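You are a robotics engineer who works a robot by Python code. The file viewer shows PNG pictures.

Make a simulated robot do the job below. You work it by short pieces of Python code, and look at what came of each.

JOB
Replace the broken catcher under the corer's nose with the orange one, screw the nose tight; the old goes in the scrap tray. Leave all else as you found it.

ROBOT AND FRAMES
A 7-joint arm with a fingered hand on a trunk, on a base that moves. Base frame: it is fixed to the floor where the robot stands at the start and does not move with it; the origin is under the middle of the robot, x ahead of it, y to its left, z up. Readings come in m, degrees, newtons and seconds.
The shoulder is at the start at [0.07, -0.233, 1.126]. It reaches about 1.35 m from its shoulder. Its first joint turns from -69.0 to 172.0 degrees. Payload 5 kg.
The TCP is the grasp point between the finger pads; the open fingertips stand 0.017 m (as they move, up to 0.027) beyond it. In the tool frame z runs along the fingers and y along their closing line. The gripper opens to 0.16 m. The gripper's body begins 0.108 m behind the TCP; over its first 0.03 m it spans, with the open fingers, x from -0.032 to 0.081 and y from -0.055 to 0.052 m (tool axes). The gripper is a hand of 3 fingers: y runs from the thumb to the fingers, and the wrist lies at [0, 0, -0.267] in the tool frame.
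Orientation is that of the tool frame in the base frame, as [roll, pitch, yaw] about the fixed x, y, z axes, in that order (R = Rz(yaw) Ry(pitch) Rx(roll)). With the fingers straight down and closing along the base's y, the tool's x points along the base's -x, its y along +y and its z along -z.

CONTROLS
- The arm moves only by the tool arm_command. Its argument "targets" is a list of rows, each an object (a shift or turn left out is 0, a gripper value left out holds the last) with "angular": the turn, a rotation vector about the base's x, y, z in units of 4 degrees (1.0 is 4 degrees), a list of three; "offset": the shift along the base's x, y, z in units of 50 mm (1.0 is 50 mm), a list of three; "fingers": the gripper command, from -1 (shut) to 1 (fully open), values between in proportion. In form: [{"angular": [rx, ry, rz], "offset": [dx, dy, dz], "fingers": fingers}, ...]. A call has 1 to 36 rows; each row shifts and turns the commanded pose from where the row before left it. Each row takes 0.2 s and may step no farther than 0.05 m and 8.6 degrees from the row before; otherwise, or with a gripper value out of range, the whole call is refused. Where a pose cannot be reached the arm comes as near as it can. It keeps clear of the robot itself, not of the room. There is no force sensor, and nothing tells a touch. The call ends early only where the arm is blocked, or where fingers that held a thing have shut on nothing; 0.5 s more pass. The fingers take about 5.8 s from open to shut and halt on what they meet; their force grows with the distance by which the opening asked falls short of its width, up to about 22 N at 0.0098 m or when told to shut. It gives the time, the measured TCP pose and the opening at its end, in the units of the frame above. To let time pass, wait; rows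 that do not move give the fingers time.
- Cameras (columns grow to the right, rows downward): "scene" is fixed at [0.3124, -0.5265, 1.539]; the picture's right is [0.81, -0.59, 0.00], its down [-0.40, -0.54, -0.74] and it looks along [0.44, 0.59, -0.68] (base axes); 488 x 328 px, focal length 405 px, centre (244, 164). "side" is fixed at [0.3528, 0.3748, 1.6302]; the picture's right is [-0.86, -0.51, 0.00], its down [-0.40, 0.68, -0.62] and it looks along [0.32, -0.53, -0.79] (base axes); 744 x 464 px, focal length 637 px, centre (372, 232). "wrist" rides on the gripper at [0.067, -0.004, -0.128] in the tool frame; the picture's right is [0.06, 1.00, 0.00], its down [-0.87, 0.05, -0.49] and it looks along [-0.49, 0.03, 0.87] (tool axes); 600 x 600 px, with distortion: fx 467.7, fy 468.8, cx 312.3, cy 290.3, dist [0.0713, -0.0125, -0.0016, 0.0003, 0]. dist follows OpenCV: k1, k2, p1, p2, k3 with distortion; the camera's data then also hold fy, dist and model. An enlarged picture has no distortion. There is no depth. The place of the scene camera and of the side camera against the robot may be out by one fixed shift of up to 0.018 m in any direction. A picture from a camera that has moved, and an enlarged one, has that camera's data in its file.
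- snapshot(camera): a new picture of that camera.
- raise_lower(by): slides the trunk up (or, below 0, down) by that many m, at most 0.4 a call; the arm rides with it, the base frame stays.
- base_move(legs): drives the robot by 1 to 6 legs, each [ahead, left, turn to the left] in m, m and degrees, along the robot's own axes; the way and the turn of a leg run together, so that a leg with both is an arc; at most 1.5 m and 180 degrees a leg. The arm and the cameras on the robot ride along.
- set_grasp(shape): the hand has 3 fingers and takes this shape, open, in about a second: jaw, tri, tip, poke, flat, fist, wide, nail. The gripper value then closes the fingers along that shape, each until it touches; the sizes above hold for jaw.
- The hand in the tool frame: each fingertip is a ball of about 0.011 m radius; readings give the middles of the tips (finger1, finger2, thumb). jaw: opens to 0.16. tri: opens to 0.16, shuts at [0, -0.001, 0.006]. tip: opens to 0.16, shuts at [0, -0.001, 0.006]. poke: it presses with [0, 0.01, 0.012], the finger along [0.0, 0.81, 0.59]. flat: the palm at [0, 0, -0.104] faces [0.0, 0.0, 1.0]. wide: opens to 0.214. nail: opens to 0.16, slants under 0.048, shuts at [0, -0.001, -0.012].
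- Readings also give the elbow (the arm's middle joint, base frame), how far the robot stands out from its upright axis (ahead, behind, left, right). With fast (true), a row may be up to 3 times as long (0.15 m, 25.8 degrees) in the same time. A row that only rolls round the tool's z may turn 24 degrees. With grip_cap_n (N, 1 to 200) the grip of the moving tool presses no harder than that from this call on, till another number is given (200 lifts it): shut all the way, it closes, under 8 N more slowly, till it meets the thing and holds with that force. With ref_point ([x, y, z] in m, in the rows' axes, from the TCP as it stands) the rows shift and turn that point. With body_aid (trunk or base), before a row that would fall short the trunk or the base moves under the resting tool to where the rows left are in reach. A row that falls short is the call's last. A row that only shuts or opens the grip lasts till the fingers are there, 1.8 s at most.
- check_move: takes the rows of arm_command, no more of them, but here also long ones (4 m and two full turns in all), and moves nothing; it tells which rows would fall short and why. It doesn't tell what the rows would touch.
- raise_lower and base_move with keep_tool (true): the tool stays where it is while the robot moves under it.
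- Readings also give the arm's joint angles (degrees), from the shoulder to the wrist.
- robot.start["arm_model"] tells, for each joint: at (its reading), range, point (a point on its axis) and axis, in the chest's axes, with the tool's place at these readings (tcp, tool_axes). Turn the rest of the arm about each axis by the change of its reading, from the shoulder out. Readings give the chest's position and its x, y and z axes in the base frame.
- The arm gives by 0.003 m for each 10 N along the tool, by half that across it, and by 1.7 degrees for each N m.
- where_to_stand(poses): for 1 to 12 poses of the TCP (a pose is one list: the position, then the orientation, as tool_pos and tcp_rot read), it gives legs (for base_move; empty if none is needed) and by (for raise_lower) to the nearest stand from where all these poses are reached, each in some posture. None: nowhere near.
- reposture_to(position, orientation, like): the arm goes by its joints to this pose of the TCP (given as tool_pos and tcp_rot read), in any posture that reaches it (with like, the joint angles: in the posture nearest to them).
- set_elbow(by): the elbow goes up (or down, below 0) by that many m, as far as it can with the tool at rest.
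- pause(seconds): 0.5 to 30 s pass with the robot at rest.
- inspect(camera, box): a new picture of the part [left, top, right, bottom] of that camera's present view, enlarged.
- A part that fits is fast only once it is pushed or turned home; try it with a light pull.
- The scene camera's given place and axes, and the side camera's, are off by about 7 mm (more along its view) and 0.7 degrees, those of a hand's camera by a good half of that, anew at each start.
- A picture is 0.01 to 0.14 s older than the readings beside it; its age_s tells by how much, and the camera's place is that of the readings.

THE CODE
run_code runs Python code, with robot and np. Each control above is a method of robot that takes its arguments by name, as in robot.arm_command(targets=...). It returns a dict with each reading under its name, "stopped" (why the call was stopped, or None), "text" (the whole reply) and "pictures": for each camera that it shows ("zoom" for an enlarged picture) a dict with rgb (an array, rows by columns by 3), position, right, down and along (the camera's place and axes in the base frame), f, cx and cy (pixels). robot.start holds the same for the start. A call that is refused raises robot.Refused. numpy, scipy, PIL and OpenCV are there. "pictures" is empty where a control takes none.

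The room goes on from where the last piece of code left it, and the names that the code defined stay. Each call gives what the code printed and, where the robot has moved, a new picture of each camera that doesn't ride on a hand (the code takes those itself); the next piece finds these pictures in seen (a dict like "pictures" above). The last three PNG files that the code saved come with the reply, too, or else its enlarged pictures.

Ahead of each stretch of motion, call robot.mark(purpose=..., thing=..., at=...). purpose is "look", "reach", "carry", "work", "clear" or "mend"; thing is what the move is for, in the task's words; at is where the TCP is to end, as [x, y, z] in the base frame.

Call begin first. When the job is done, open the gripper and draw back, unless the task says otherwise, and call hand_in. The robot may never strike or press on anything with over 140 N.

Request:
begin()

```text
The code runs in /workdir/runs/start0.
time: 0.0
tool_pos: [0.6715, 0.1793, 1.1767]
tcp_rot: [179.9, 0.0, 180.0]
finger_gap: 0.16
shape: jaw
fingertips: [[0.0146, 0.0894, 0.0068], [-0.0145, 0.0898, 0.0066], [0.0005, -0.0917, 0.0051]]
joint angles: [135.0, 2.0, -102.7, 85.6, -83.7, 45.4, 81.0]
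elbow: [0.4745, -0.2172, 1.5177]
trunk travel left (down, up): [-0.516, 0.424]
robot x, y, heading: [0.0004, -0.0027, -0.2]
stands out: [0.729, 0.28, 0.281, 0.311]
chest position: [0.0056, -0.0009, 1.1251]
chest axes: [[1.0, 0.0, -0.0042], [0.0, 1.0, 0.0011], [0.0042, -0.0011, 1.0]]
at 0 s; pictures: scene, side
```

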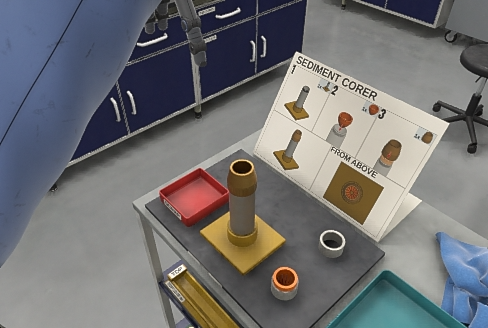

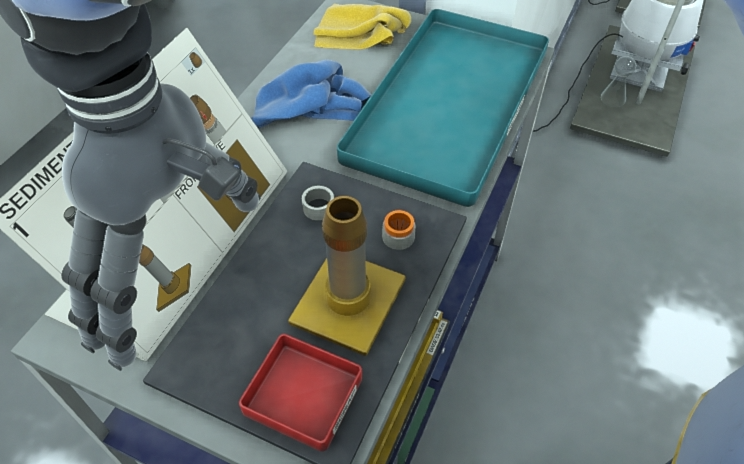

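```python
from PIL import Image
import json
print({k:v for k,v in robot.start.items() if k not in('pictures','text')})
def save(p,n): Image.fromarray(np.asarray(p['rgb']).astype(np.uint8)).save(n)
for k,p in robot.start['pictures'].items(): print(k,{a:b for a,b in p.items() if a!='rgb'})
r=robot.inspect(camera='scene',box=[250,45,450,245]); z=r['pictures']['zoom']; save(z,'a.png'); print({a:b for a,b in z.items() if a!='rgb'}, z['rgb'].shape)
r=robot.inspect(camera='scene',box=[190,145,370,315]); save(r['pictures']['zoom'],'b.png')
r=robot.inspect(camera='side',box=[280,170,440,330]); save(r['pictures']['zoom'],'c.png')
```

```text
{'stopped': None, 'time': 0.0, 'tool_pos': [0.6715, 0.1793, 1.1767], 'tcp_rot': [179.9, 0.0, 180.0], 'finger_gap': 0.16, 'shape': 'jaw', 'fingertips': [[0.0146, 0.0894, 0.0068], [-0.0145, 0.0898, 0.0066], [0.0005, -0.0917, 0.0051]], 'joint angles': [135.0, 2.0, -102.7, 85.6, -83.7, 45.4, 81.0], 'elbow': [0.4745, -0.2172, 1.5177], 'trunk travel left (down, up)': [-0.516, 0.424], 'robot x, y, heading': [0.0004, -0.0027, -0.2], 'stands out': [0.729, 0.28, 0.281, 0.311], 'chest position': [0.0056, -0.0009, 1.1251], 'chest axes': [[1.0, 0.0, -0.0042], [0.0, 1.0, 0.0011], [0.0042, -0.0011, 1.0]], 'arm_model': {'at': [135.02, 2.03, -102.68, 85.65, -83.67, 45.44, 81.03], 'range': [[-66.0, 170.0], [-23.0, 147.0], [-147.0, 147.0], [2.0, 144.0], [-84.0, 84.0], [-115.0, 115.0], [-172.0, 172.0]], 'point': [[0.0653, -0.144, 0.001], [0.0653, -0.2319, 0.0011], [0.1838, -0.2377, 0.1207], [0.4671, -0.2146, 0.3949], [0.5919, 0.1925, 0.3893], [0.6587, 0.182, 0.3237], [0.6591, 0.1819, 0.2687]], 'axis': [[0.0, -1.0, 0.0011], [0.7104, -0.0008, -0.7038], [0.7034, -0.0346, 0.71], [-0.6876, 0.2202, 0.6919], [0.6877, -0.1084, 0.7179], [0.1558, 0.9878, -0.0001], [0.0075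, -0.0013, -1.0]], 'slides': [False, False, False, False, False, False, False], 'tcp': [0.6607, 0.1816, 0.057], 'tool_axes': [[-1.0, -0.0001, -0.0075], [-0.0001, 1.0, -0.0013], [0.0075, -0.0013, -1.0]]}}
scene {'position': array([ 0.3124, -0.5265,  1.539 ]), 'right': array([ 0.8062, -0.5917,  0.    ]), 'down': array([-0.3996, -0.5445, -0.7375]), 'along': array([ 0.4363,  0.5945, -0.6754]), 'f': 404.8, 'cx': 244.0, 'cy': 164.0, 'age_s': 0.054}
wrist {'position': array([0.6049, 0.1741, 1.3038]), 'right': array([-0.0623,  0.9981,  0.0013]), 'down': array([0.8701, 0.0537, 0.4899]), 'along': array([ 0.4889,  0.0316, -0.8718]), 'f': 467.7, 'cx': 312.3, 'cy': 290.3, 'fy': 468.8, 'dist': array([ 0.0713, -0.0125, -0.0016,  0.0003,  0.    ]), 'model': 'radial', 'age_s': 0.055}
side {'position': array([0.3528, 0.3748, 1.6302]), 'right': array([-0.8582, -0.5133,  0.    ]), 'down': array([-0.4038,  0.6751, -0.6175]), 'along': array([ 0.317 , -0.5299, -0.7866]), 'f': 637.4, 'cx': 372.0, 'cy': 232.0, 'age_s': 0.047}
{'position': array([ 0.3124, -0.5265,  1.539 ]), 'right': array([ 0.8062, -0.5917,  0.    ]), 'down': array([-0.3996, -0.5445, -0.7375]), 'along': array([ 0.4363,  0.5945, -0.6754]), 'f': 663.9, 'cx': 87.8, 'cy': 195.2, 'age_s': 0.054} (328, 488, 3)
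at 0 s; pictures: a.png, b.png, c.png
```

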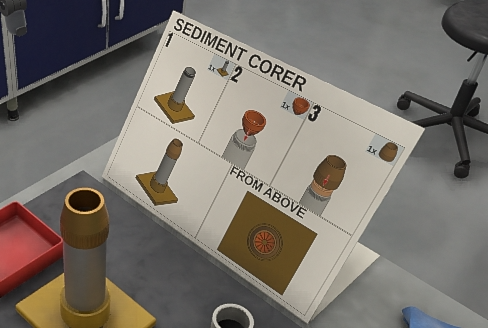

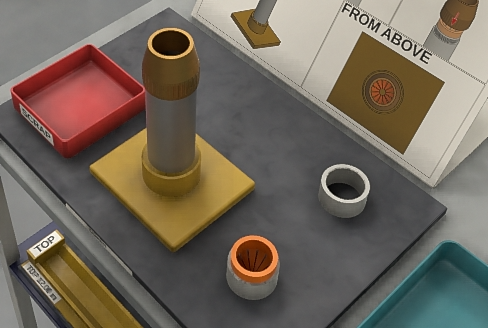

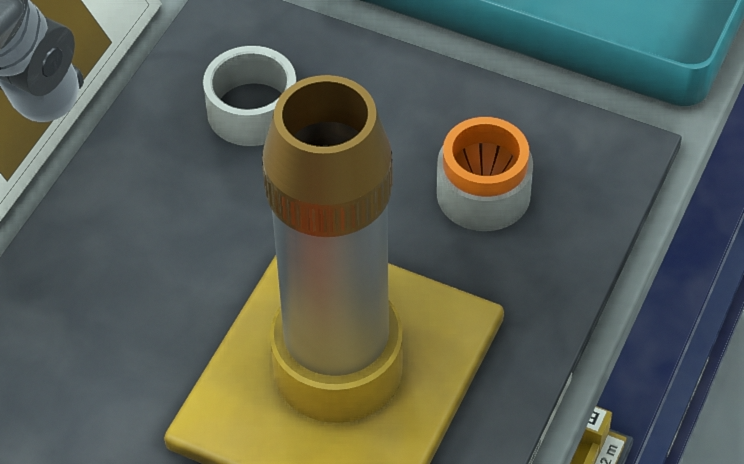

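```python
def up(p,s=2):
    im=Image.fromarray(np.asarray(p['rgb']).astype(np.uint8)); return im.resize((im.width*s,im.height*s),Image.LANCZOS)
r=robot.inspect(camera='scene',box=[315,90,395,145]); up(r['pictures']['zoom']).save('a.png')
r=robot.inspect(camera='scene',box=[360,122,442,182]); up(r['pictures']['zoom']).save('b.png')
r=robot.snapshot(camera='wrist'); save(r['pictures']['wrist'],'c.png'); W0=r['pictures']['wrist']
```

```text
at 0 s; pictures: a.png, b.png, c.png
```

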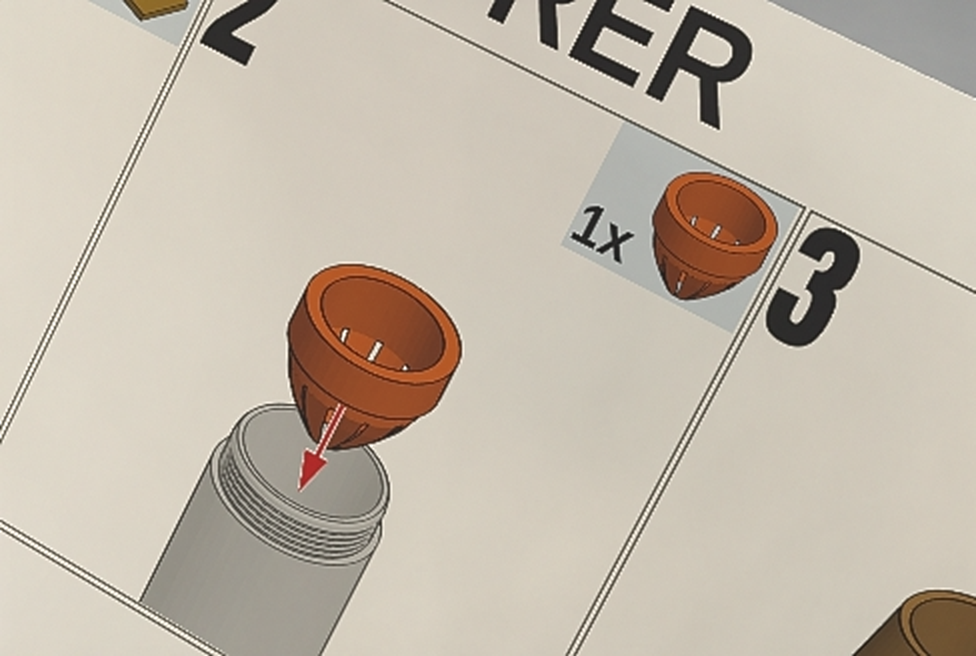

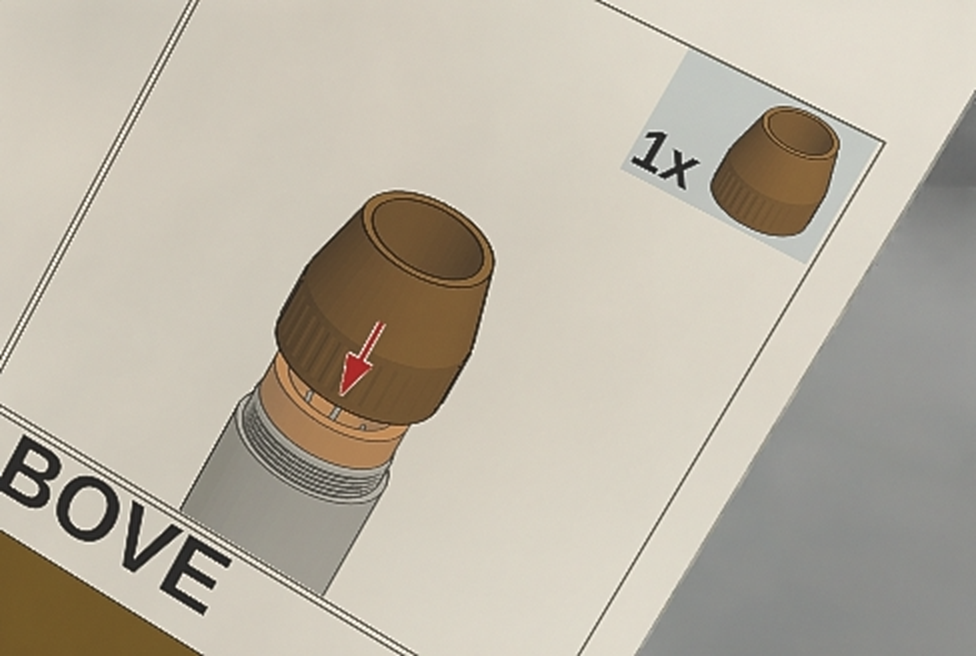

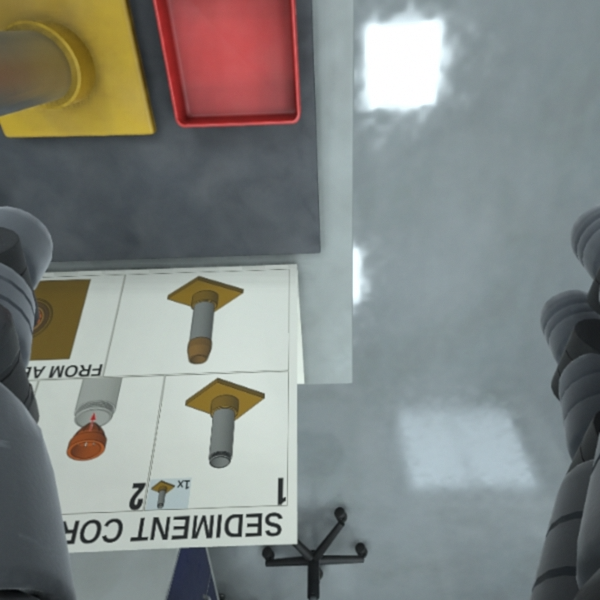

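```python
Z={}
def zoom(cam,box,name,s=1):
    r=robot.inspect(camera=cam,box=box); p=r['pictures']['zoom']; Z[name]=p; up(p,s).save(name+'.png'); return p
zoom('scene',[200,150,290,210],'sc_nose',2)
zoom('side',[283,185,407,262],'si_nose',2)
zoom('scene',[312,160,394,228],'sc_card',2)
```

```text
at 0 s; pictures: sc_nose.png, si_nose.png, sc_card.png
```

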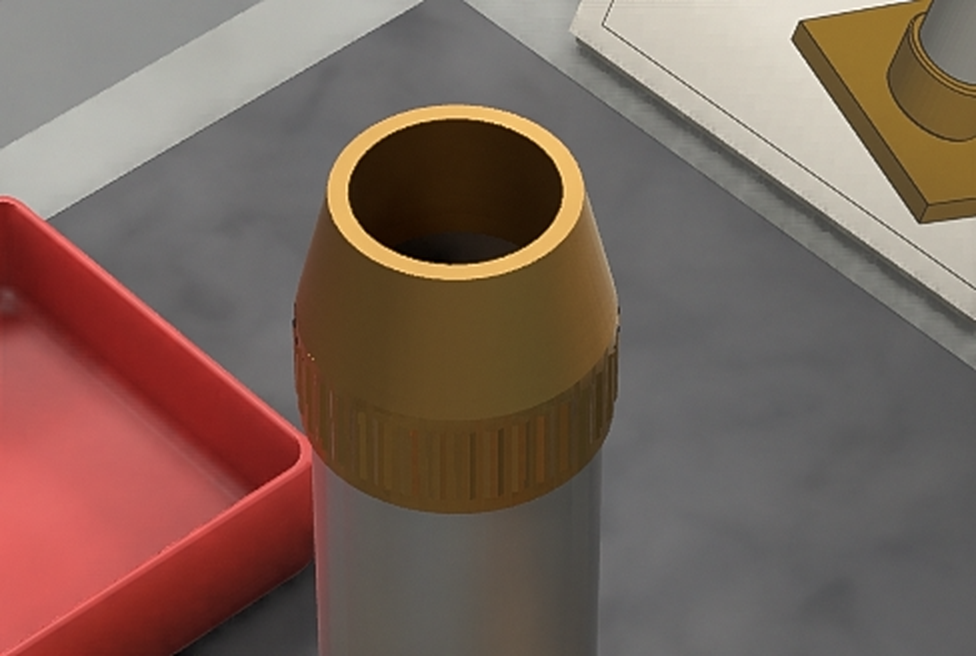

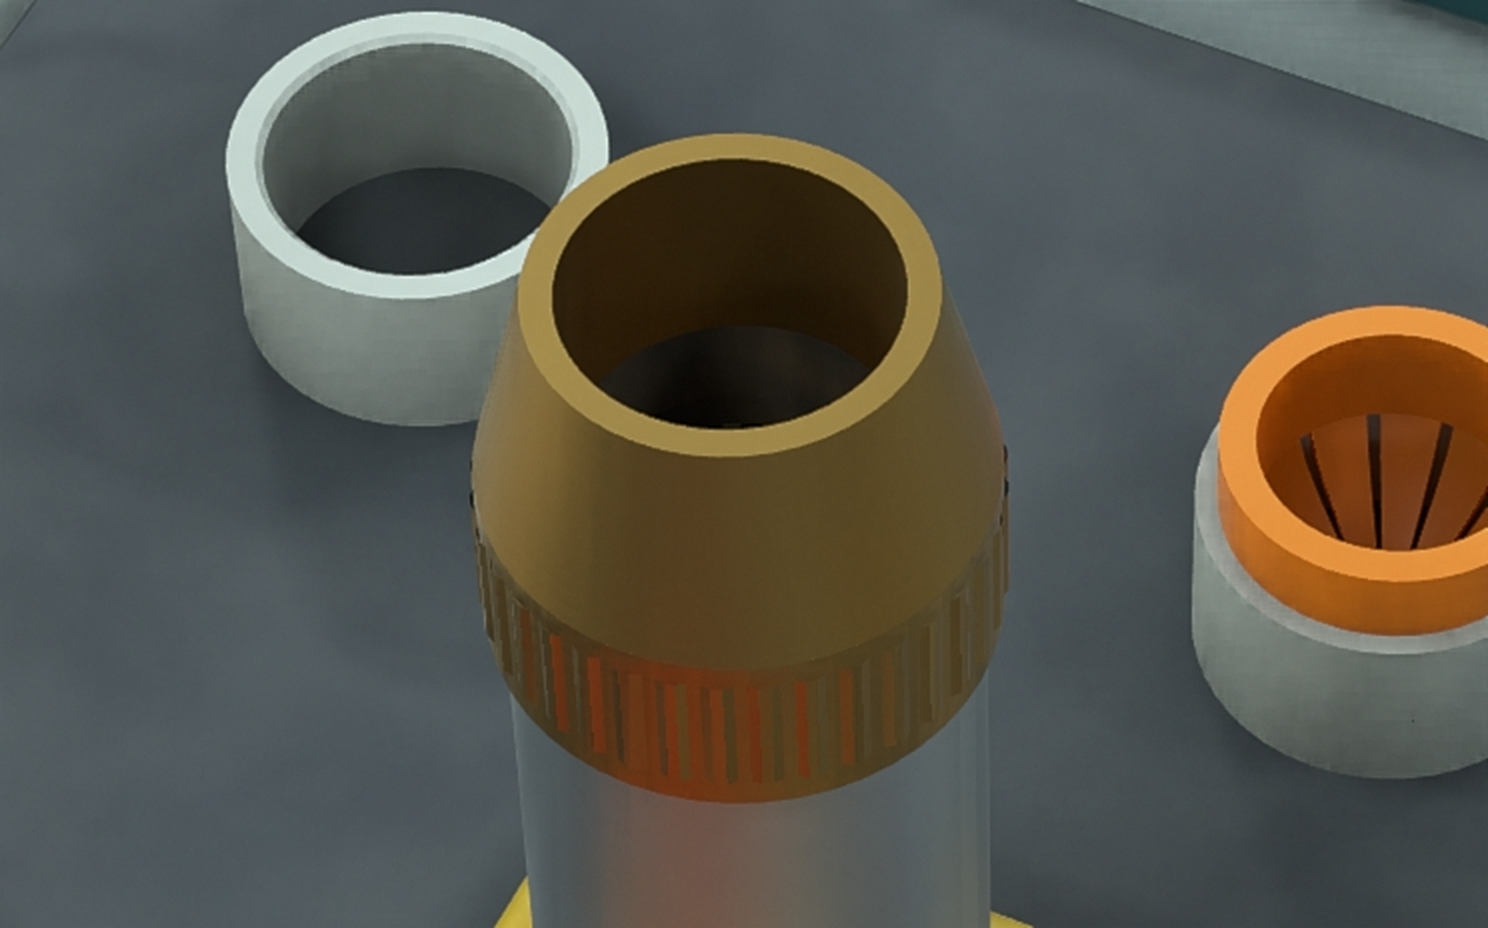

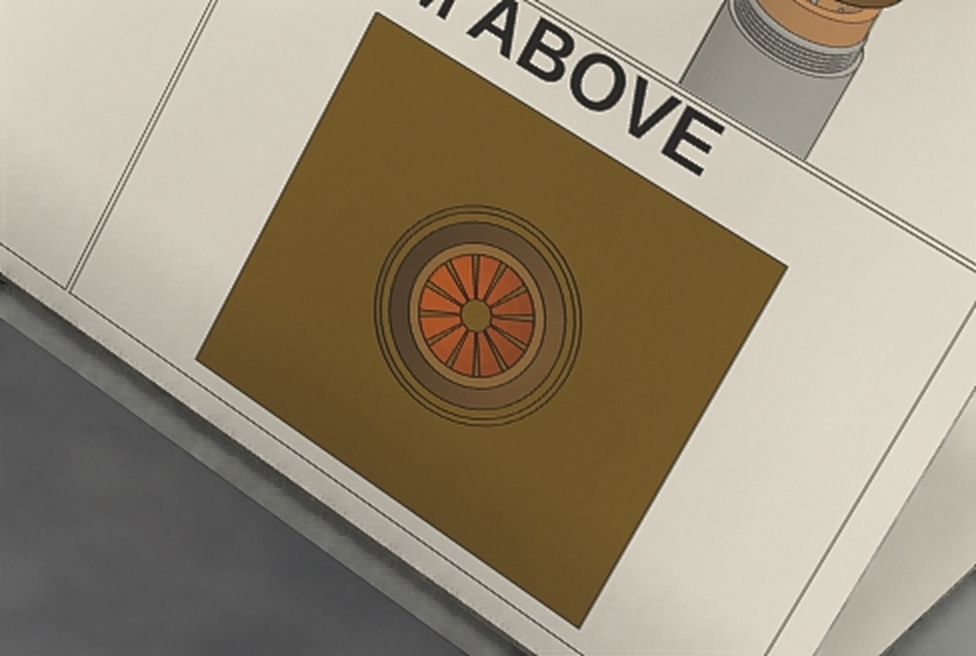

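```python
import cv2
from scipy.spatial.transform import Rotation as Rot
from scipy.optimize import least_squares
def ray(p,u,v):
    if 'dist' in p and p.get('dist') is not None:
        K=np.array([[p['f'],0,p['cx']],[0,p.get('fy',p['f']),p['cy']],[0,0,1]])
        x,y=cv2.undistortPoints(np.array([[[u,v]]],float),K,np.array(p['dist'],float))[0,0]
    else: x=(u-p['cx'])/p['f']; y=(v-p['cy'])/p.get('fy',p['f'])
    d=np.array(p['along'])+x*np.array(p['right'])+y*np.array(p['down'])
    return np.array(p['position'],float),d/np.linalg.norm(d)
def proj(p,X):
    X=np.atleast_2d(X)-np.array(p['position'])
    c=np.stack([X@np.array(p['right']),X@np.array(p['down']),X@np.array(p['along'])],1)
    if p.get('dist') is not None:
        K=np.array([[p['f'],0,p['cx']],[0,p.get('fy',p['f']),p['cy']],[0,0,1]])
        return cv2.projectPoints(c,np.zeros(3),np.zeros(3),K,np.array(p['dist'],float))[0][:,0]
    return np.stack([p['cx']+p['f']*c[:,0]/c[:,2],p['cy']+p.get('fy',p['f'])*c[:,1]/c[:,2]],1)
def tri(*rs):
    A=np.zeros((3,3));b=np.zeros(3)
    for o,d in rs:
        M=np.eye(3)-np.outer(d,d);A+=M;b+=M@o
    X=np.linalg.solve(A,b)
    return X,[np.linalg.norm(np.cross(X-o,d)) for o,d in rs]
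def onz(p,u,v,z):
    o,d=ray(p,u,v); return o+d*(z-o[2])/d[2]
np.set_printoptions(precision=4,suppress=True)
print(tri(ray(Z['sc_nose'],456/2,191/2),ray(Z['si_nose'],730/2,294/2)))
SC=robot.start['pictures']['scene'];SI=robot.start['pictures']['side']
zoom('scene',[255,220,365,310],'sc_parts',2)
zoom('side',[350,195,450,257],'si_new',1)
zoom('side',[230,250,420,460],'si_base',2)
```

```text
(array([ 0.6527, -0.0597,  1.0033]), [np.float64(0.0025883760847591817), np.float64(0.0025883760847593045)])
at 0 s; pictures: sc_parts.png, si_new.png, si_base.png
```

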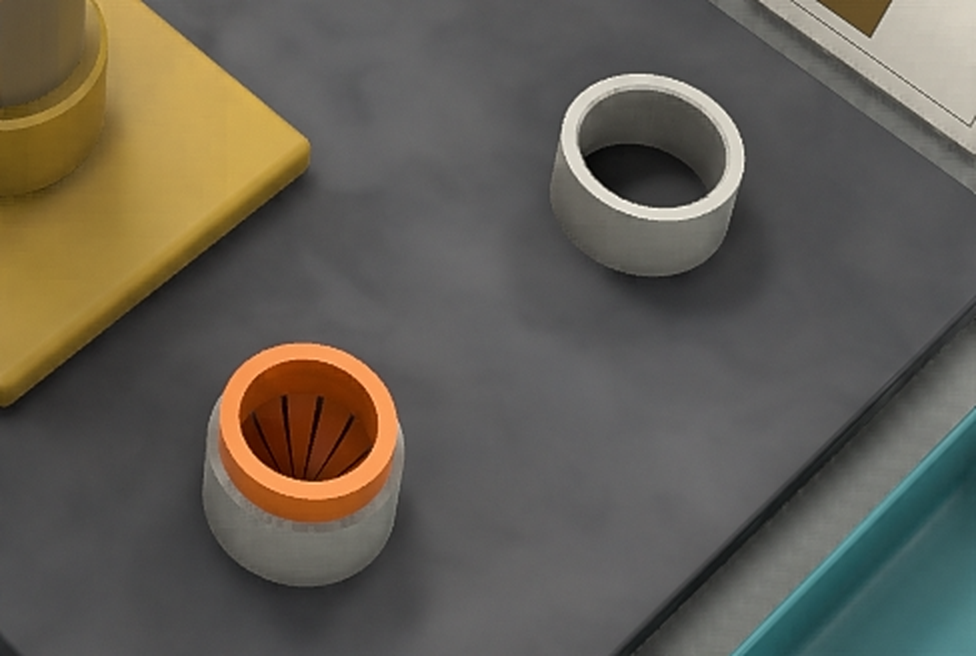

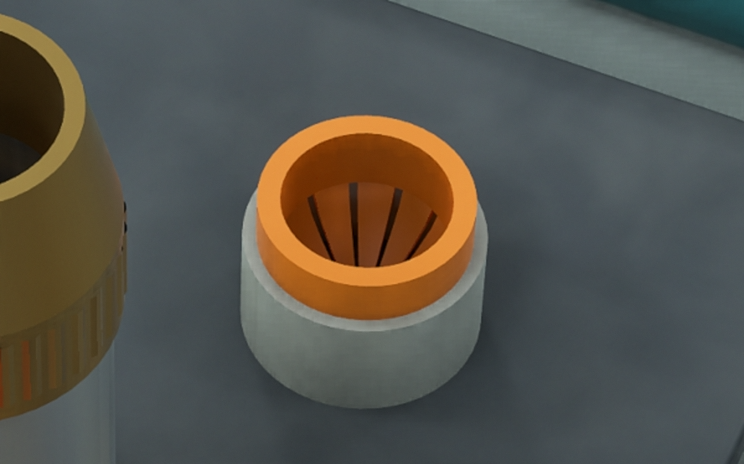

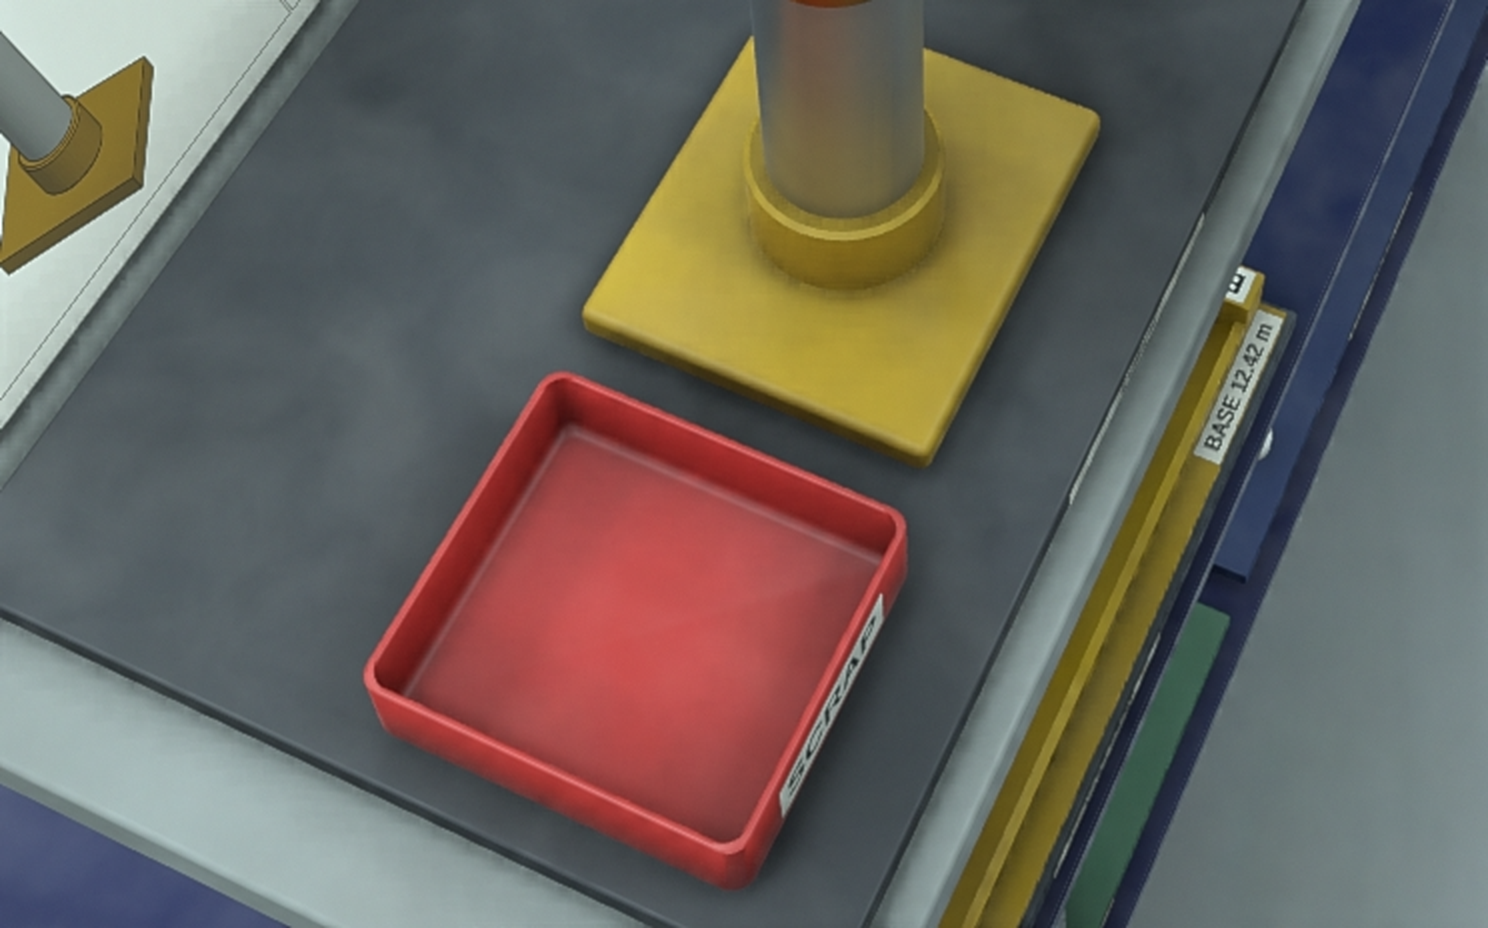

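```python
def T(a,ua,b,ub,sa=2,sb=2): return tri(ray(Z[a],ua[0]/sa,ua[1]/sa),ray(Z[b],ub[0]/sb,ub[1]/sb))
print('new top',T('sc_parts',(309,421),'si_new',(367,200),2,1))
print('ring top',T('sc_parts',(652,147),'si_nose',(417,155)))
print('plate corner (+x,-y)?',T('sc_parts',(0,388),'si_base',(1100,113)))
Z['SC']=SC;Z['SI']=SI;Z['W0']=W0
print('mat corner far-left',tri(ray(SC,240,150),ray(SI,144,381)),tri(ray(SC,240,150),ray(W0,320,252)),tri(ray(SI,144,381),ray(W0,320,252)))
print('mat corner far-right',tri(ray(SC,385,252),ray(SI,304,162)))
# sizes
def size(p,X,px): return px*np.dot(np.array(X)-p['position'],p['along'])/p['f']
X=[0.6527,-0.0597,1.0033]
print('nose top d',size(Z['sc_nose'],X,(585-328)/2),size(Z['si_nose'],X,(943-518)/2))
print('nose bore d',size(Z['sc_nose'],X,(564-348)/2),size(Z['si_nose'],X,(908-552)/2))
X=[0.6527,-0.0597,0.965]
print('nose d',size(Z['sc_nose'],X,(620-293)/2),size(Z['si_nose'],X,(1008-470)/2))
for k in ['sc_nose','si_nose']: print({a:b for a,b in Z[k].items() if a!='rgb'})
zoom('side',[40,270,180,380],'si_fing',1)
zoom('scene',[130,0,230,80],'sc_fing',2)
zoom('wrist',[0,0,330,330],'w_a',2)
```

```text
new top (array([ 0.6495, -0.214 ,  0.8158]), [np.float64(0.003705951835838591), np.float64(0.0037059518358385562)])
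ring top (array([ 0.8019, -0.198 ,  0.8025]), [np.float64(0.0028548573151159404), np.float64(0.002854857315116079)])
plate corner (+x,-y)? (array([ 0.5961, -0.1417,  0.7904]), [np.float64(0.003914619764879141), np.float64(0.003914619764878982)])
mat corner far-left (array([0.8356, 0.2023, 0.7753]), [np.float64(0.0030428588092256993), np.float64(0.0030428588092255163)]) (array([0.8387, 0.2007, 0.7769]), [np.float64(0.006669297224870376), np.float64(0.006669297224870471)]) (array([0.8514, 0.1991, 0.7587]), [np.float64(0.0026622613644752147), np.float64(0.002662261364475082)])
mat corner far-right (array([ 0.8911, -0.2791,  0.7737]), [np.float64(0.0012115910363826002), np.float64(0.0012115910363828246)])
nose top d 0.046121440245569266 0.045474243790037915
nose bore d 0.03876354510911658 0.03809136656294941
nose d 0.06061061652694884 0.05968403967315989
{'position': array([ 0.3124, -0.5265,  1.539 ]), 'right': array([ 0.8062, -0.5917,  0.    ]), 'down': array([-0.3996, -0.5445, -0.7375]), 'along': array([ 0.4363,  0.5945, -0.6754]), 'f': 2194.9, 'cx': 238.6, 'cy': 77.2, 'age_s': 0.054}
{'position': array([0.3528, 0.3748, 1.6302]), 'right': array([-0.8582, -0.5133,  0.    ]), 'down': array([-0.4038,  0.6751, -0.6175]), 'along': array([ 0.317 , -0.5299, -0.7866]), 'f': 3824.5, 'cx': 534.0, 'cy': 283.0, 'age_s': 0.047}
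at 0 s; pictures: si_fing.png, sc_fing.png, w_a.png
```

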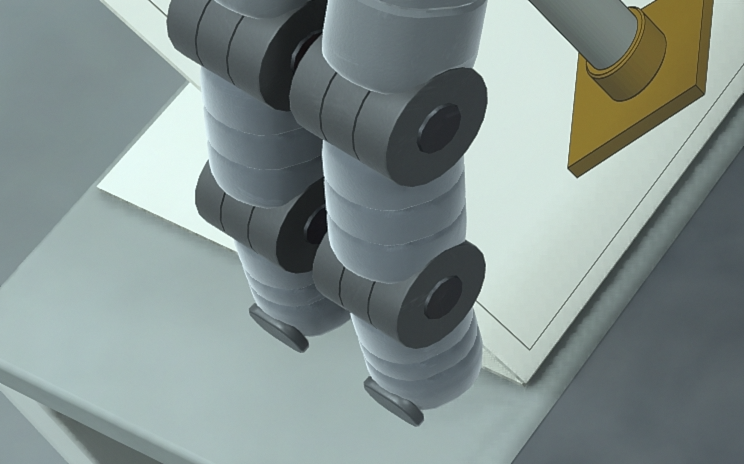

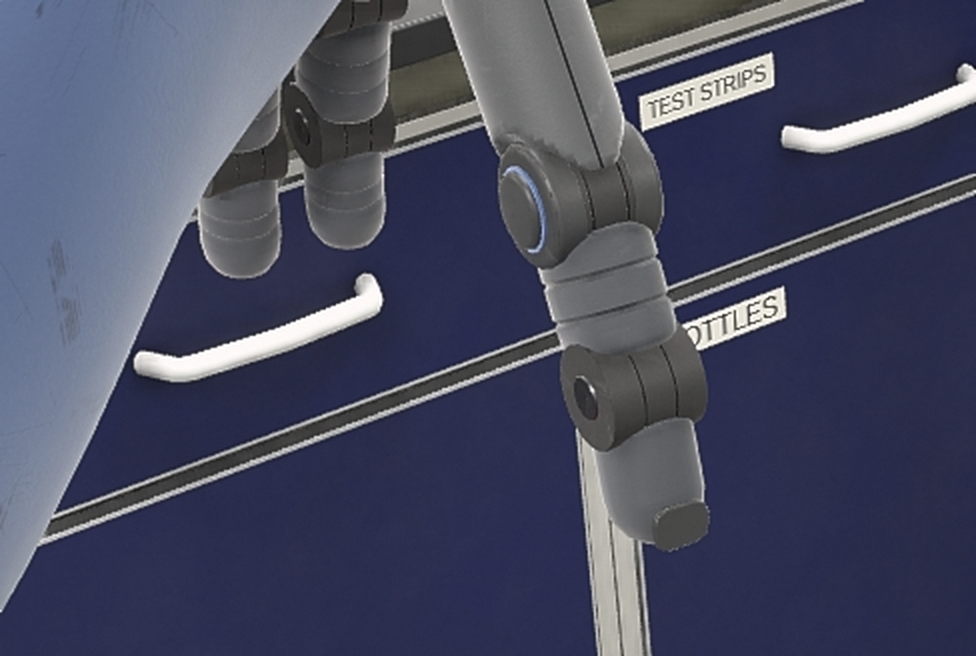

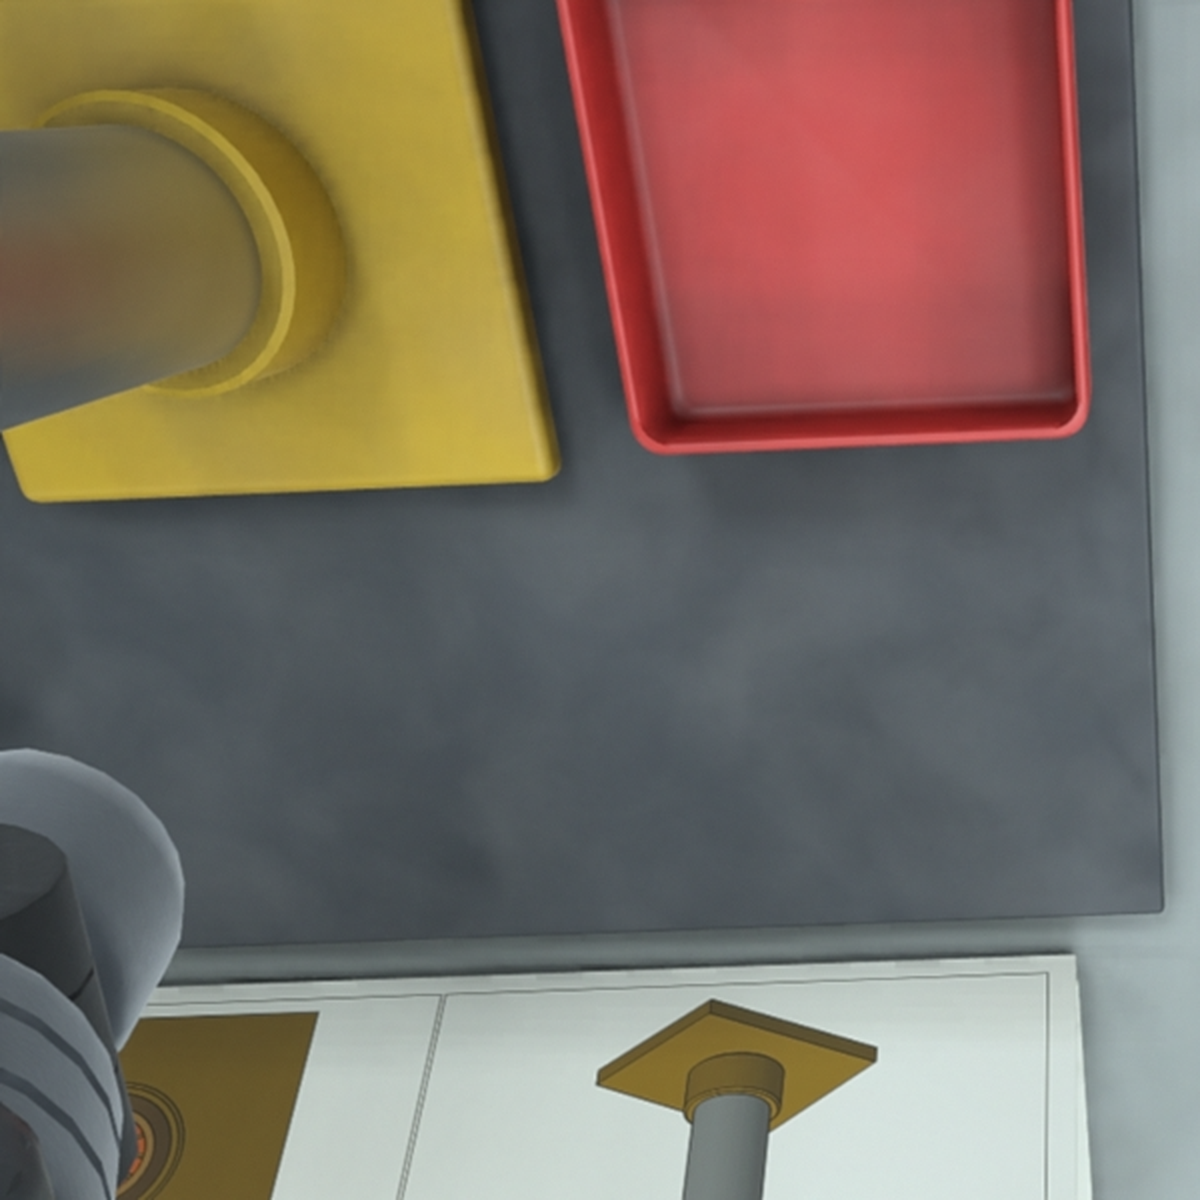

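```python
def Rm(r): return Rot.from_euler('xyz',r['tcp_rot'],degrees=True).as_matrix()
def tips(r): return np.array(r['tool_pos'])+np.array(r['fingertips'])@Rm(r).T
S=robot.start
tp=tips(S);print(tp)
print('scene',proj(Z['sc_fing'],tp)*2)
print('side',proj(Z['si_fing'],tp), proj(SI,tp))
print('wrist',proj(W0,tp), proj(Z['w_a'],tp)*2)
for t in tp: print(0.011*2*Z['sc_fing']['f']/np.dot(t-SC['position'],SC['along']),0.011*Z['si_fing']['f']/np.dot(t-SI['position'],SI['along']))
d=(np.array([0.653,-0.06,0.97])-np.array(S['tool_pos']))/0.05
for sgn in (1,-1):
    r=robot.check_move(targets=[{'offset':list(d)}]+[{'angular':[0,0,sgn*5]}]*17); print(r['text'])
```

```text
[[0.6569 0.2687 1.1701]
 [0.686  0.2691 1.1703]
 [0.671  0.0876 1.1714]]
scene [[279.1172 208.6079]
 [376.8295 180.054 ]
 [692.5651 453.9144]]
side [[ 398.0756  308.5203]
 [ 286.9939  240.978 ]
 [ 926.8396 -331.488 ]] [[116.176  343.1415]
 [ 89.8423 327.1295]
 [241.5281 191.4171]]
wrist [[614.0004 239.5192]
 [581.5261 320.9063]
 [ 12.3431 250.2648]] [[2229.2067  868.9245]
 [2116.8458 1164.1902]
 [  42.959   907.6557]]
41.86147688199864 57.47708001660682
41.25612843763577 56.504701004595354
47.43262477735336 48.17575513565888
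would fall short: row 15, 16, 17, 18 (row 15: joint 3, 7 at its end (1 is at the shoulder); short by 0.001 m and 10.0 degrees; another posture of the arm reaches the last pose; with body_aid the robot looks for a place from which the rows are in reach)
fingertips at the last pose, as now bent (base frame): [[0.668, 0.03, 0.964], [0.696, 0.02, 0.964], [0.619, -0.146, 0.966]]
would fall short: row 6, 7, 8, 9, 10, 11, 12, 13, 14, 15 (row 6: joint 5, 7 at its end (1 is at the shoulder); short by 0.001 m and 13.0 degrees; another posture of the arm reaches the last pose; with body_aid the robot looks for a place from which the rows are in reach)
fingertips at the last pose, as now bent (base frame): [[0.606, 0.02, 0.964], [0.634, 0.03, 0.964], [0.682, -0.146, 0.966]]
at 0 s; pictures: scene, side
```

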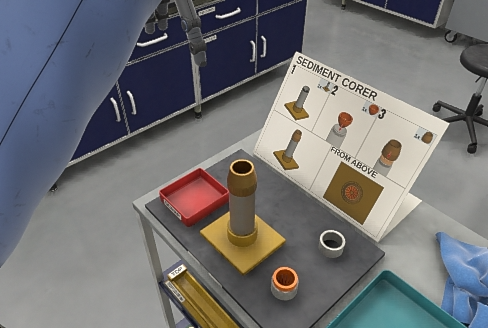

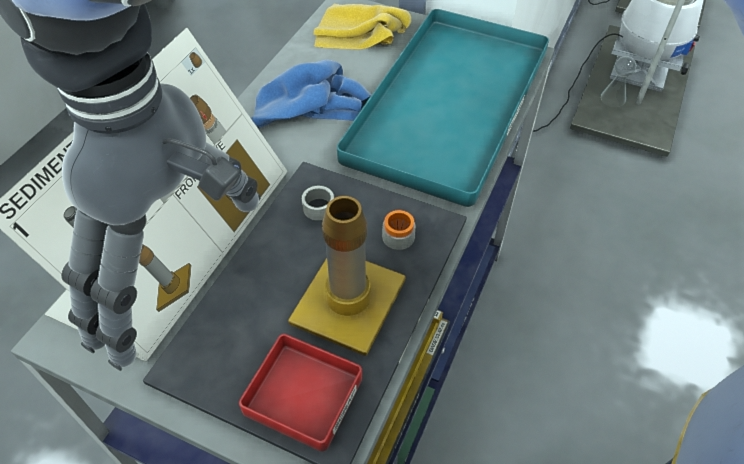

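```python
LOG=[]
def show(r):
    print('t',r['time'],'pos',r['tool_pos'],'rot',r['tcp_rot'],'gap',r['finger_gap'],'stop',r['stopped']); print('  tips',r['fingertips'],'q',r['joint angles'])
def fv(gap): return float(np.clip(gap/0.08-1,-1,1))
CUR=S
CMD={'p':np.array(S['tool_pos'],float),'yaw':0.0}
def rows_from(P,Y,F=None):
    rows=[];p=CMD['p'].copy();y=CMD['yaw']
    for i in range(len(P)):
        row={'offset':[float(a) for a in (np.array(P[i])-p)/0.05],'angular':[0,0,float((Y[i]-y)/4)]}
        if F is not None and F[i] is not None: row['fingers']=float(F[i])
        rows.append(row);p=np.array(P[i],float);y=Y[i]
    return rows,p,y
def run(P,Y,F=None,**kw):
    global CUR
    rows,p,y=rows_from(P,Y,F)
    r=robot.arm_command(targets=rows,**kw)
    CMD['p']=p;CMD['yaw']=y;CUR=r;LOG.append(r);show(r)
    if r['stopped']: print(r['text'])
    return r
def ease(n):
    t=np.arange(1,n+1)/n
    return 0.5*(3*t**2-2*t**3)+0.5*t
def line(p,yaw=None,gap=None,n=None,step=0.03,**kw):
    p=np.array(p,float); yaw=CMD['yaw'] if yaw is None else yaw
    if n is None: n=max(2,int(np.ceil(max(np.linalg.norm(p-CMD['p'])/step,abs(yaw-CMD['yaw'])/6.6))))
    s=ease(n)
    return run([CMD['p']+(p-CMD['p'])*a for a in s],[CMD['yaw']+(yaw-CMD['yaw'])*a for a in s],None if gap is None else [fv(gap)]*n,**kw)
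PIC={}
def wsnap(name,s=1):
    r=robot.snapshot(camera='wrist');p=r['pictures']['wrist'];p['tool_pos']=CUR['tool_pos'];p['tcp_rot']=CUR['tcp_rot'];p['tips']=CUR['fingertips'];Z[name]=p;up(p,s).save(name+'.png');return p
robot.mark(purpose='reach',thing="corer's nose",at=[0.661,-0.065,0.972])
r=line([0.661,-0.065,1.085],yaw=-90,gap=0.095)
print(r['text'], r['pictures'].keys())
wsnap('W1',2)
```

```text
t 3.3 pos [0.6609, -0.066, 1.0839] rot [-179.9, -0.1, 90.0] gap 0.0937 stop None
  tips [[0.0157, 0.0571, 0.0069], [-0.0153, 0.0571, 0.006], [-0.0004, -0.0591, 0.0057]] q [138.7, 24.7, -116.1, 110.8, -71.2, 39.3, 172.5]
time: 3.3
tool_pos: [0.6609, -0.066, 1.0839]
tcp_rot: [-179.9, -0.1, 90.0]
finger_gap: 0.0937
shape: jaw
fingertips: [[0.0157, 0.0571, 0.0069], [-0.0153, 0.0571, 0.006], [-0.0004, -0.0591, 0.0057]]
joint angles: [138.7, 24.7, -116.1, 110.8, -71.2, 39.3, 172.5]
elbow: [0.4273, -0.4375, 1.5086]
joints allow a turn about the tool's z of: [0.0, -350.0]
trunk travel left (down, up): [-0.516, 0.424]
robot x, y, heading: [0.0004, -0.0027, -0.2]
stands out: [0.75, 0.28, 0.28, 0.532]
chest position: [0.0045, -0.0032, 1.1256]
chest axes: [[1.0, 0.0001, -0.0041], [0.0, 1.0, 0.0031], [0.0041, -0.0031, 1.0]] dict_keys([])
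at 3 s; pictures: scene, side, W1.png
```

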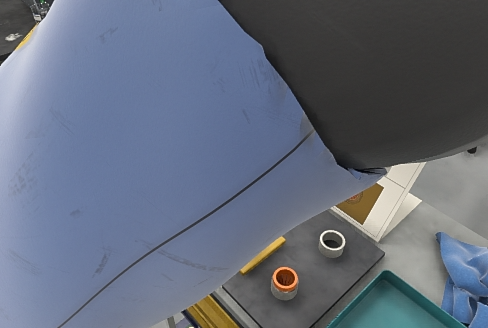

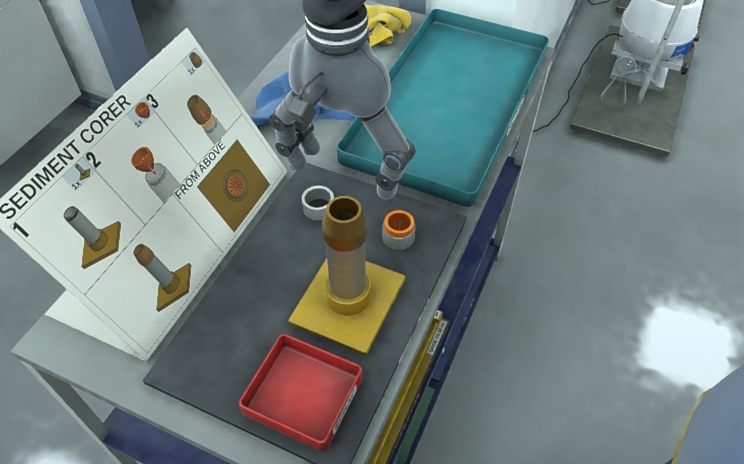

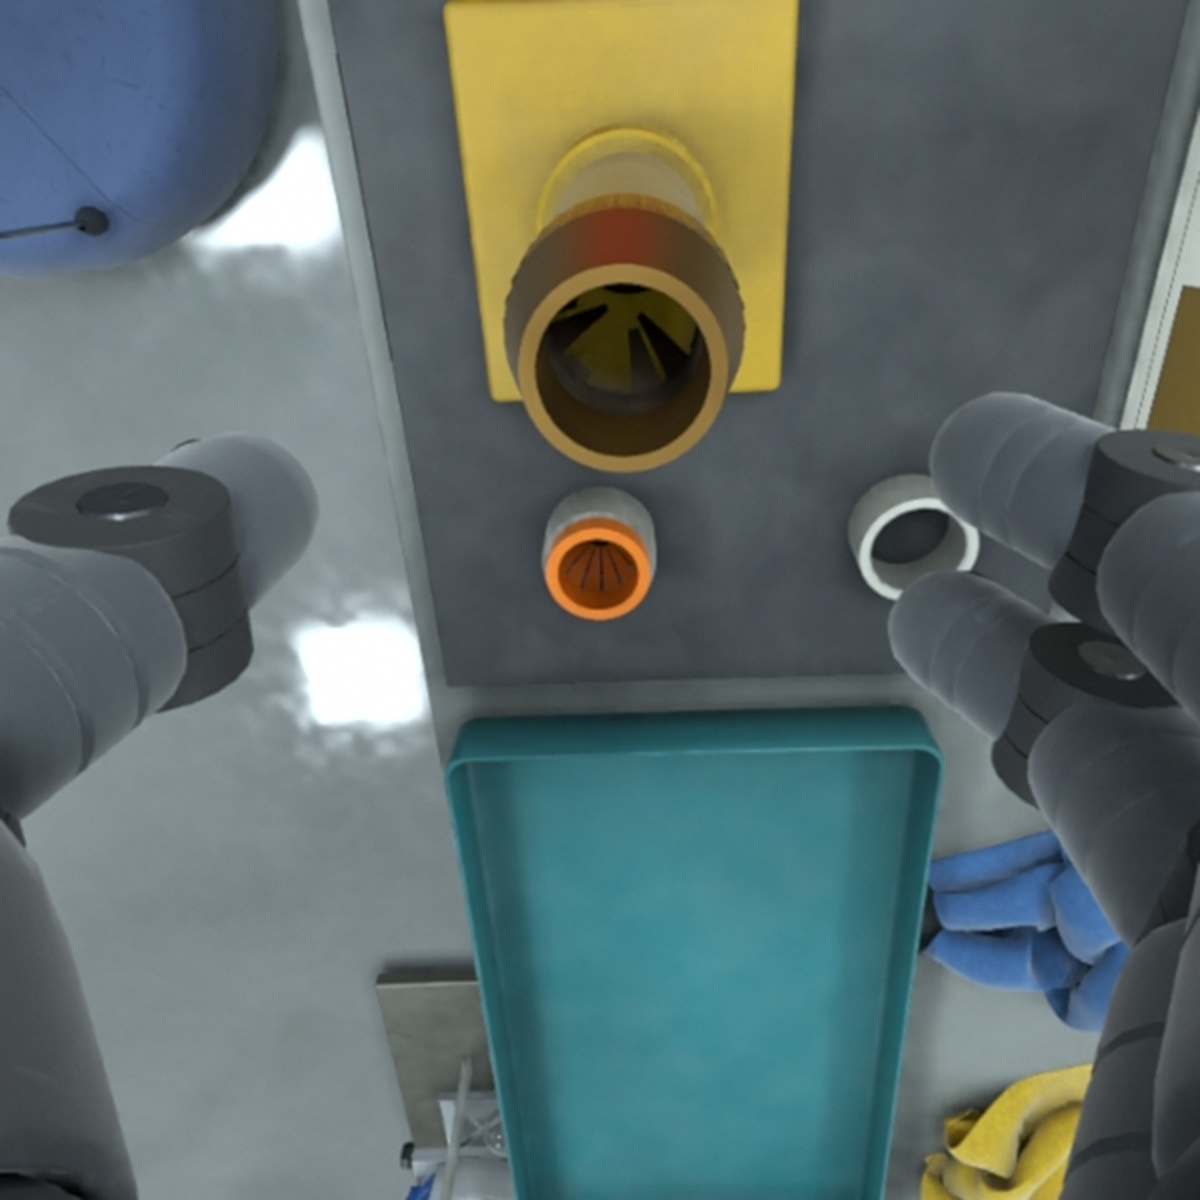

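```python
from scipy.ndimage import map_coordinates, gaussian_filter
def wzoom(box,name,s=1):
    p=zoom('wrist',box,name,s);p['tool_pos']=CUR['tool_pos'];p['tcp_rot']=CUR['tcp_rot'];p['tips']=CUR['fingertips'];return p
def refine_ell(p,ell,w=5,n=120,keep=None,it=2,tol=0.8):
    im=gaussian_filter(np.asarray(p['rgb']).astype(float),(0.7,0.7,0))
    for k in range(it):
        (cx,cy),(A,B),an=ell;a=np.radians(an);t=np.linspace(0,2*np.pi,n,endpoint=False)
        Rr=np.array([[np.cos(a),-np.sin(a)],[np.sin(a),np.cos(a)]])
        P=np.stack([A/2*np.cos(t),B/2*np.sin(t)],1)@Rr.T+[cx,cy]
        N=np.stack([B*np.cos(t),A*np.sin(t)],1)@Rr.T;N/=np.linalg.norm(N,axis=1)[:,None]
        s=np.arange(-w,w+.01,.25);pts=[]
        for q,nn in zip(P,N):
            if keep is not None and not keep(q): continue
            L=q+s[:,None]*nn
            if L.min()<1 or L[:,0].max()>im.shape[1]-2 or L[:,1].max()>im.shape[0]-2: continue
            v=np.stack([map_coordinates(im[...,c],[L[:,1],L[:,0]],order=1) for c in range(3)],1)
            g=gaussian_filter(np.linalg.norm(np.gradient(v,axis=0),axis=1),2);i=g.argmax()
            if 1<i<len(s)-2: pts.append(L[i])
        pts=np.array(pts,np.float32)
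        for j in range(4):
            ell=cv2.fitEllipse(pts);(cx,cy),(A,B),an=ell;a=np.radians(an);Rr=np.array([[np.cos(a),-np.sin(a)],[np.sin(a),np.cos(a)]])
            q=(pts-[cx,cy])@Rr;e=(np.hypot(q[:,0]/(A/2),q[:,1]/(B/2))-1)*(A+B)/4
            pts=pts[np.abs(e)<max(tol,2*e.std())]
        w=max(2.5,w/2)
    return pts,ell
wzoom([240,90,390,240],'w1_nose');wzoom([250,230,350,330],'w1_new');wzoom([405,215,505,315],'w1_ring')
E={}
def add(name,obj,cx,cy,A,B,an=0,s=1,**kw):
    pts,ell=refine_ell(Z[name],((cx/s,cy/s),(A/s,B/s),an),**kw);E[(name,obj)]=pts;print(name,obj,len(pts),np.round(ell[0],1),np.round(ell[1],1),round(ell[2]))
add('sc_nose','nose_o',456,191,257,175,s=2,w=3);add('sc_nose','nose_i',456,191,216,146,s=2,w=3)
add('si_nose','nose_o',730,295,425,324,s=2);add('si_nose','nose_i',730,294,356,271,s=2)
add('sc_parts','new_o',309,421,178,156,s=2,w=3);add('sc_parts','new_i',309,420,138,122,s=2,w=3)
add('si_new','new_o',367,200,220,171);add('si_new','new_i',367,200,172,134)
add('sc_parts','ring_o',652,147,186,145,15,s=2,w=3);add('si_nose','ring_o',417,155,383,287,s=2,keep=lambda q:not(q[0]>255 and q[1]>75))
```

```text
sc_nose nose_o 120 [227.4  95.7] [ 87.5 128.4] 90
sc_nose nose_i 120 [227.3  95.4] [ 72.9 107.3] 90
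si_nose nose_o 116 [364.4 147.1] [161.7 212.1] 87
si_nose nose_i 120 [364.4 146.7] [135.3 178. ] 87
sc_parts new_o 113 [153.9 210.1] [77.3 89.8] 105
sc_parts new_i 120 [153.9 209.8] [60.4 70.1] 105
si_new new_o 116 [366.5 200.4] [170.6 220.5] 93
si_new new_i 120 [366.5 200. ] [134.2 173.4] 93
sc_parts ring_o 120 [326.   73.2] [71.2 93.6] 108
si_nose ring_o 100 [208.2  77.2] [143.2 191.8] 85
at 3 s; pictures: w1_nose.png, w1_new.png, w1_ring.png
```

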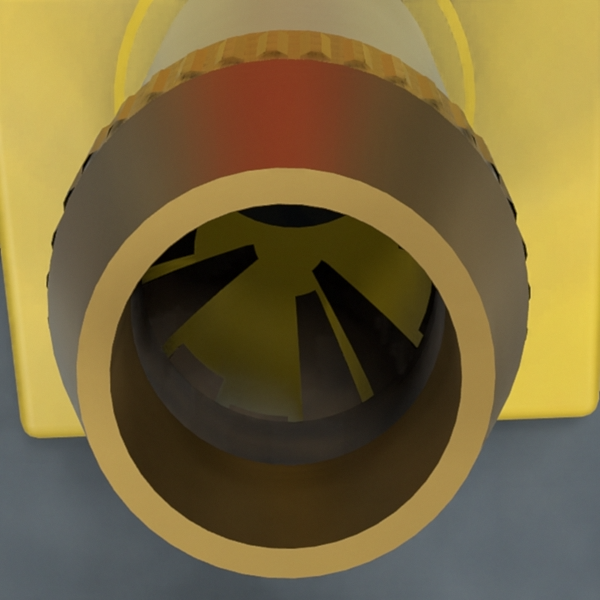

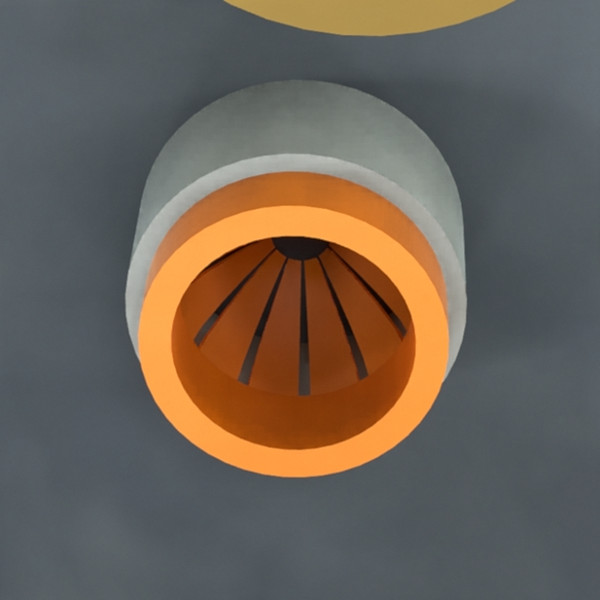

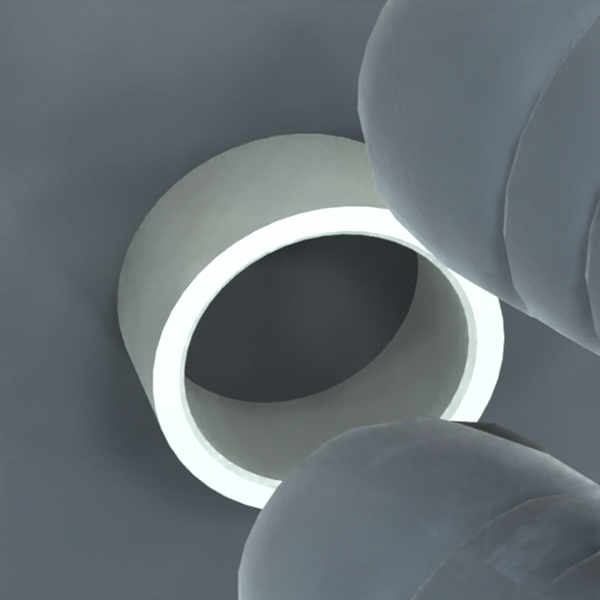

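```python
add('w1_nose','nose_o',286,373,419,411);add('w1_nose','nose_i',286,376,352,345)
add('w1_new','new_o',294,341,311,272);add('w1_new','new_i',294,343,244,214)
add('w1_ring','ring_o',329,360,362,295,-25,w=9,keep=lambda q:not(q[0]>380 and q[1]<310) and not(q[0]>255 and q[1]>415))
zoom('side',[270,105,420,205],'si_f1',2)
CUR1=CUR
print(proj(Z['si_f1'],tips(CUR))*2, proj(Z['W1'],tips(CUR))*2)
zoom('side',[120,330,220,400],'si_c1',1)
zoom('side',[270,130,480,240],'si_c2',2)
```

```text
w1_nose nose_o 119 [285.4 372.6] [410.3 418.6] 95
w1_nose nose_i 120 [285.4 375.9] [344.4 351.8] 94
w1_new new_o 116 [293. 341.] [271.4 311. ] 94
w1_new new_i 120 [293.  342.5] [213.4 244.5] 94
w1_ring ring_o 70 [327.9 359.5] [295.6 361.1] 66
[[ 269.0781  471.4635]
 [ 402.3601  325.3156]
 [1095.8185  722.4453]] [[1014.128   454.4688]
 [ 965.4475  631.4278]
 [ 246.9293  512.099 ]]
at 3 s; pictures: si_f1.png, si_c1.png, si_c2.png
```

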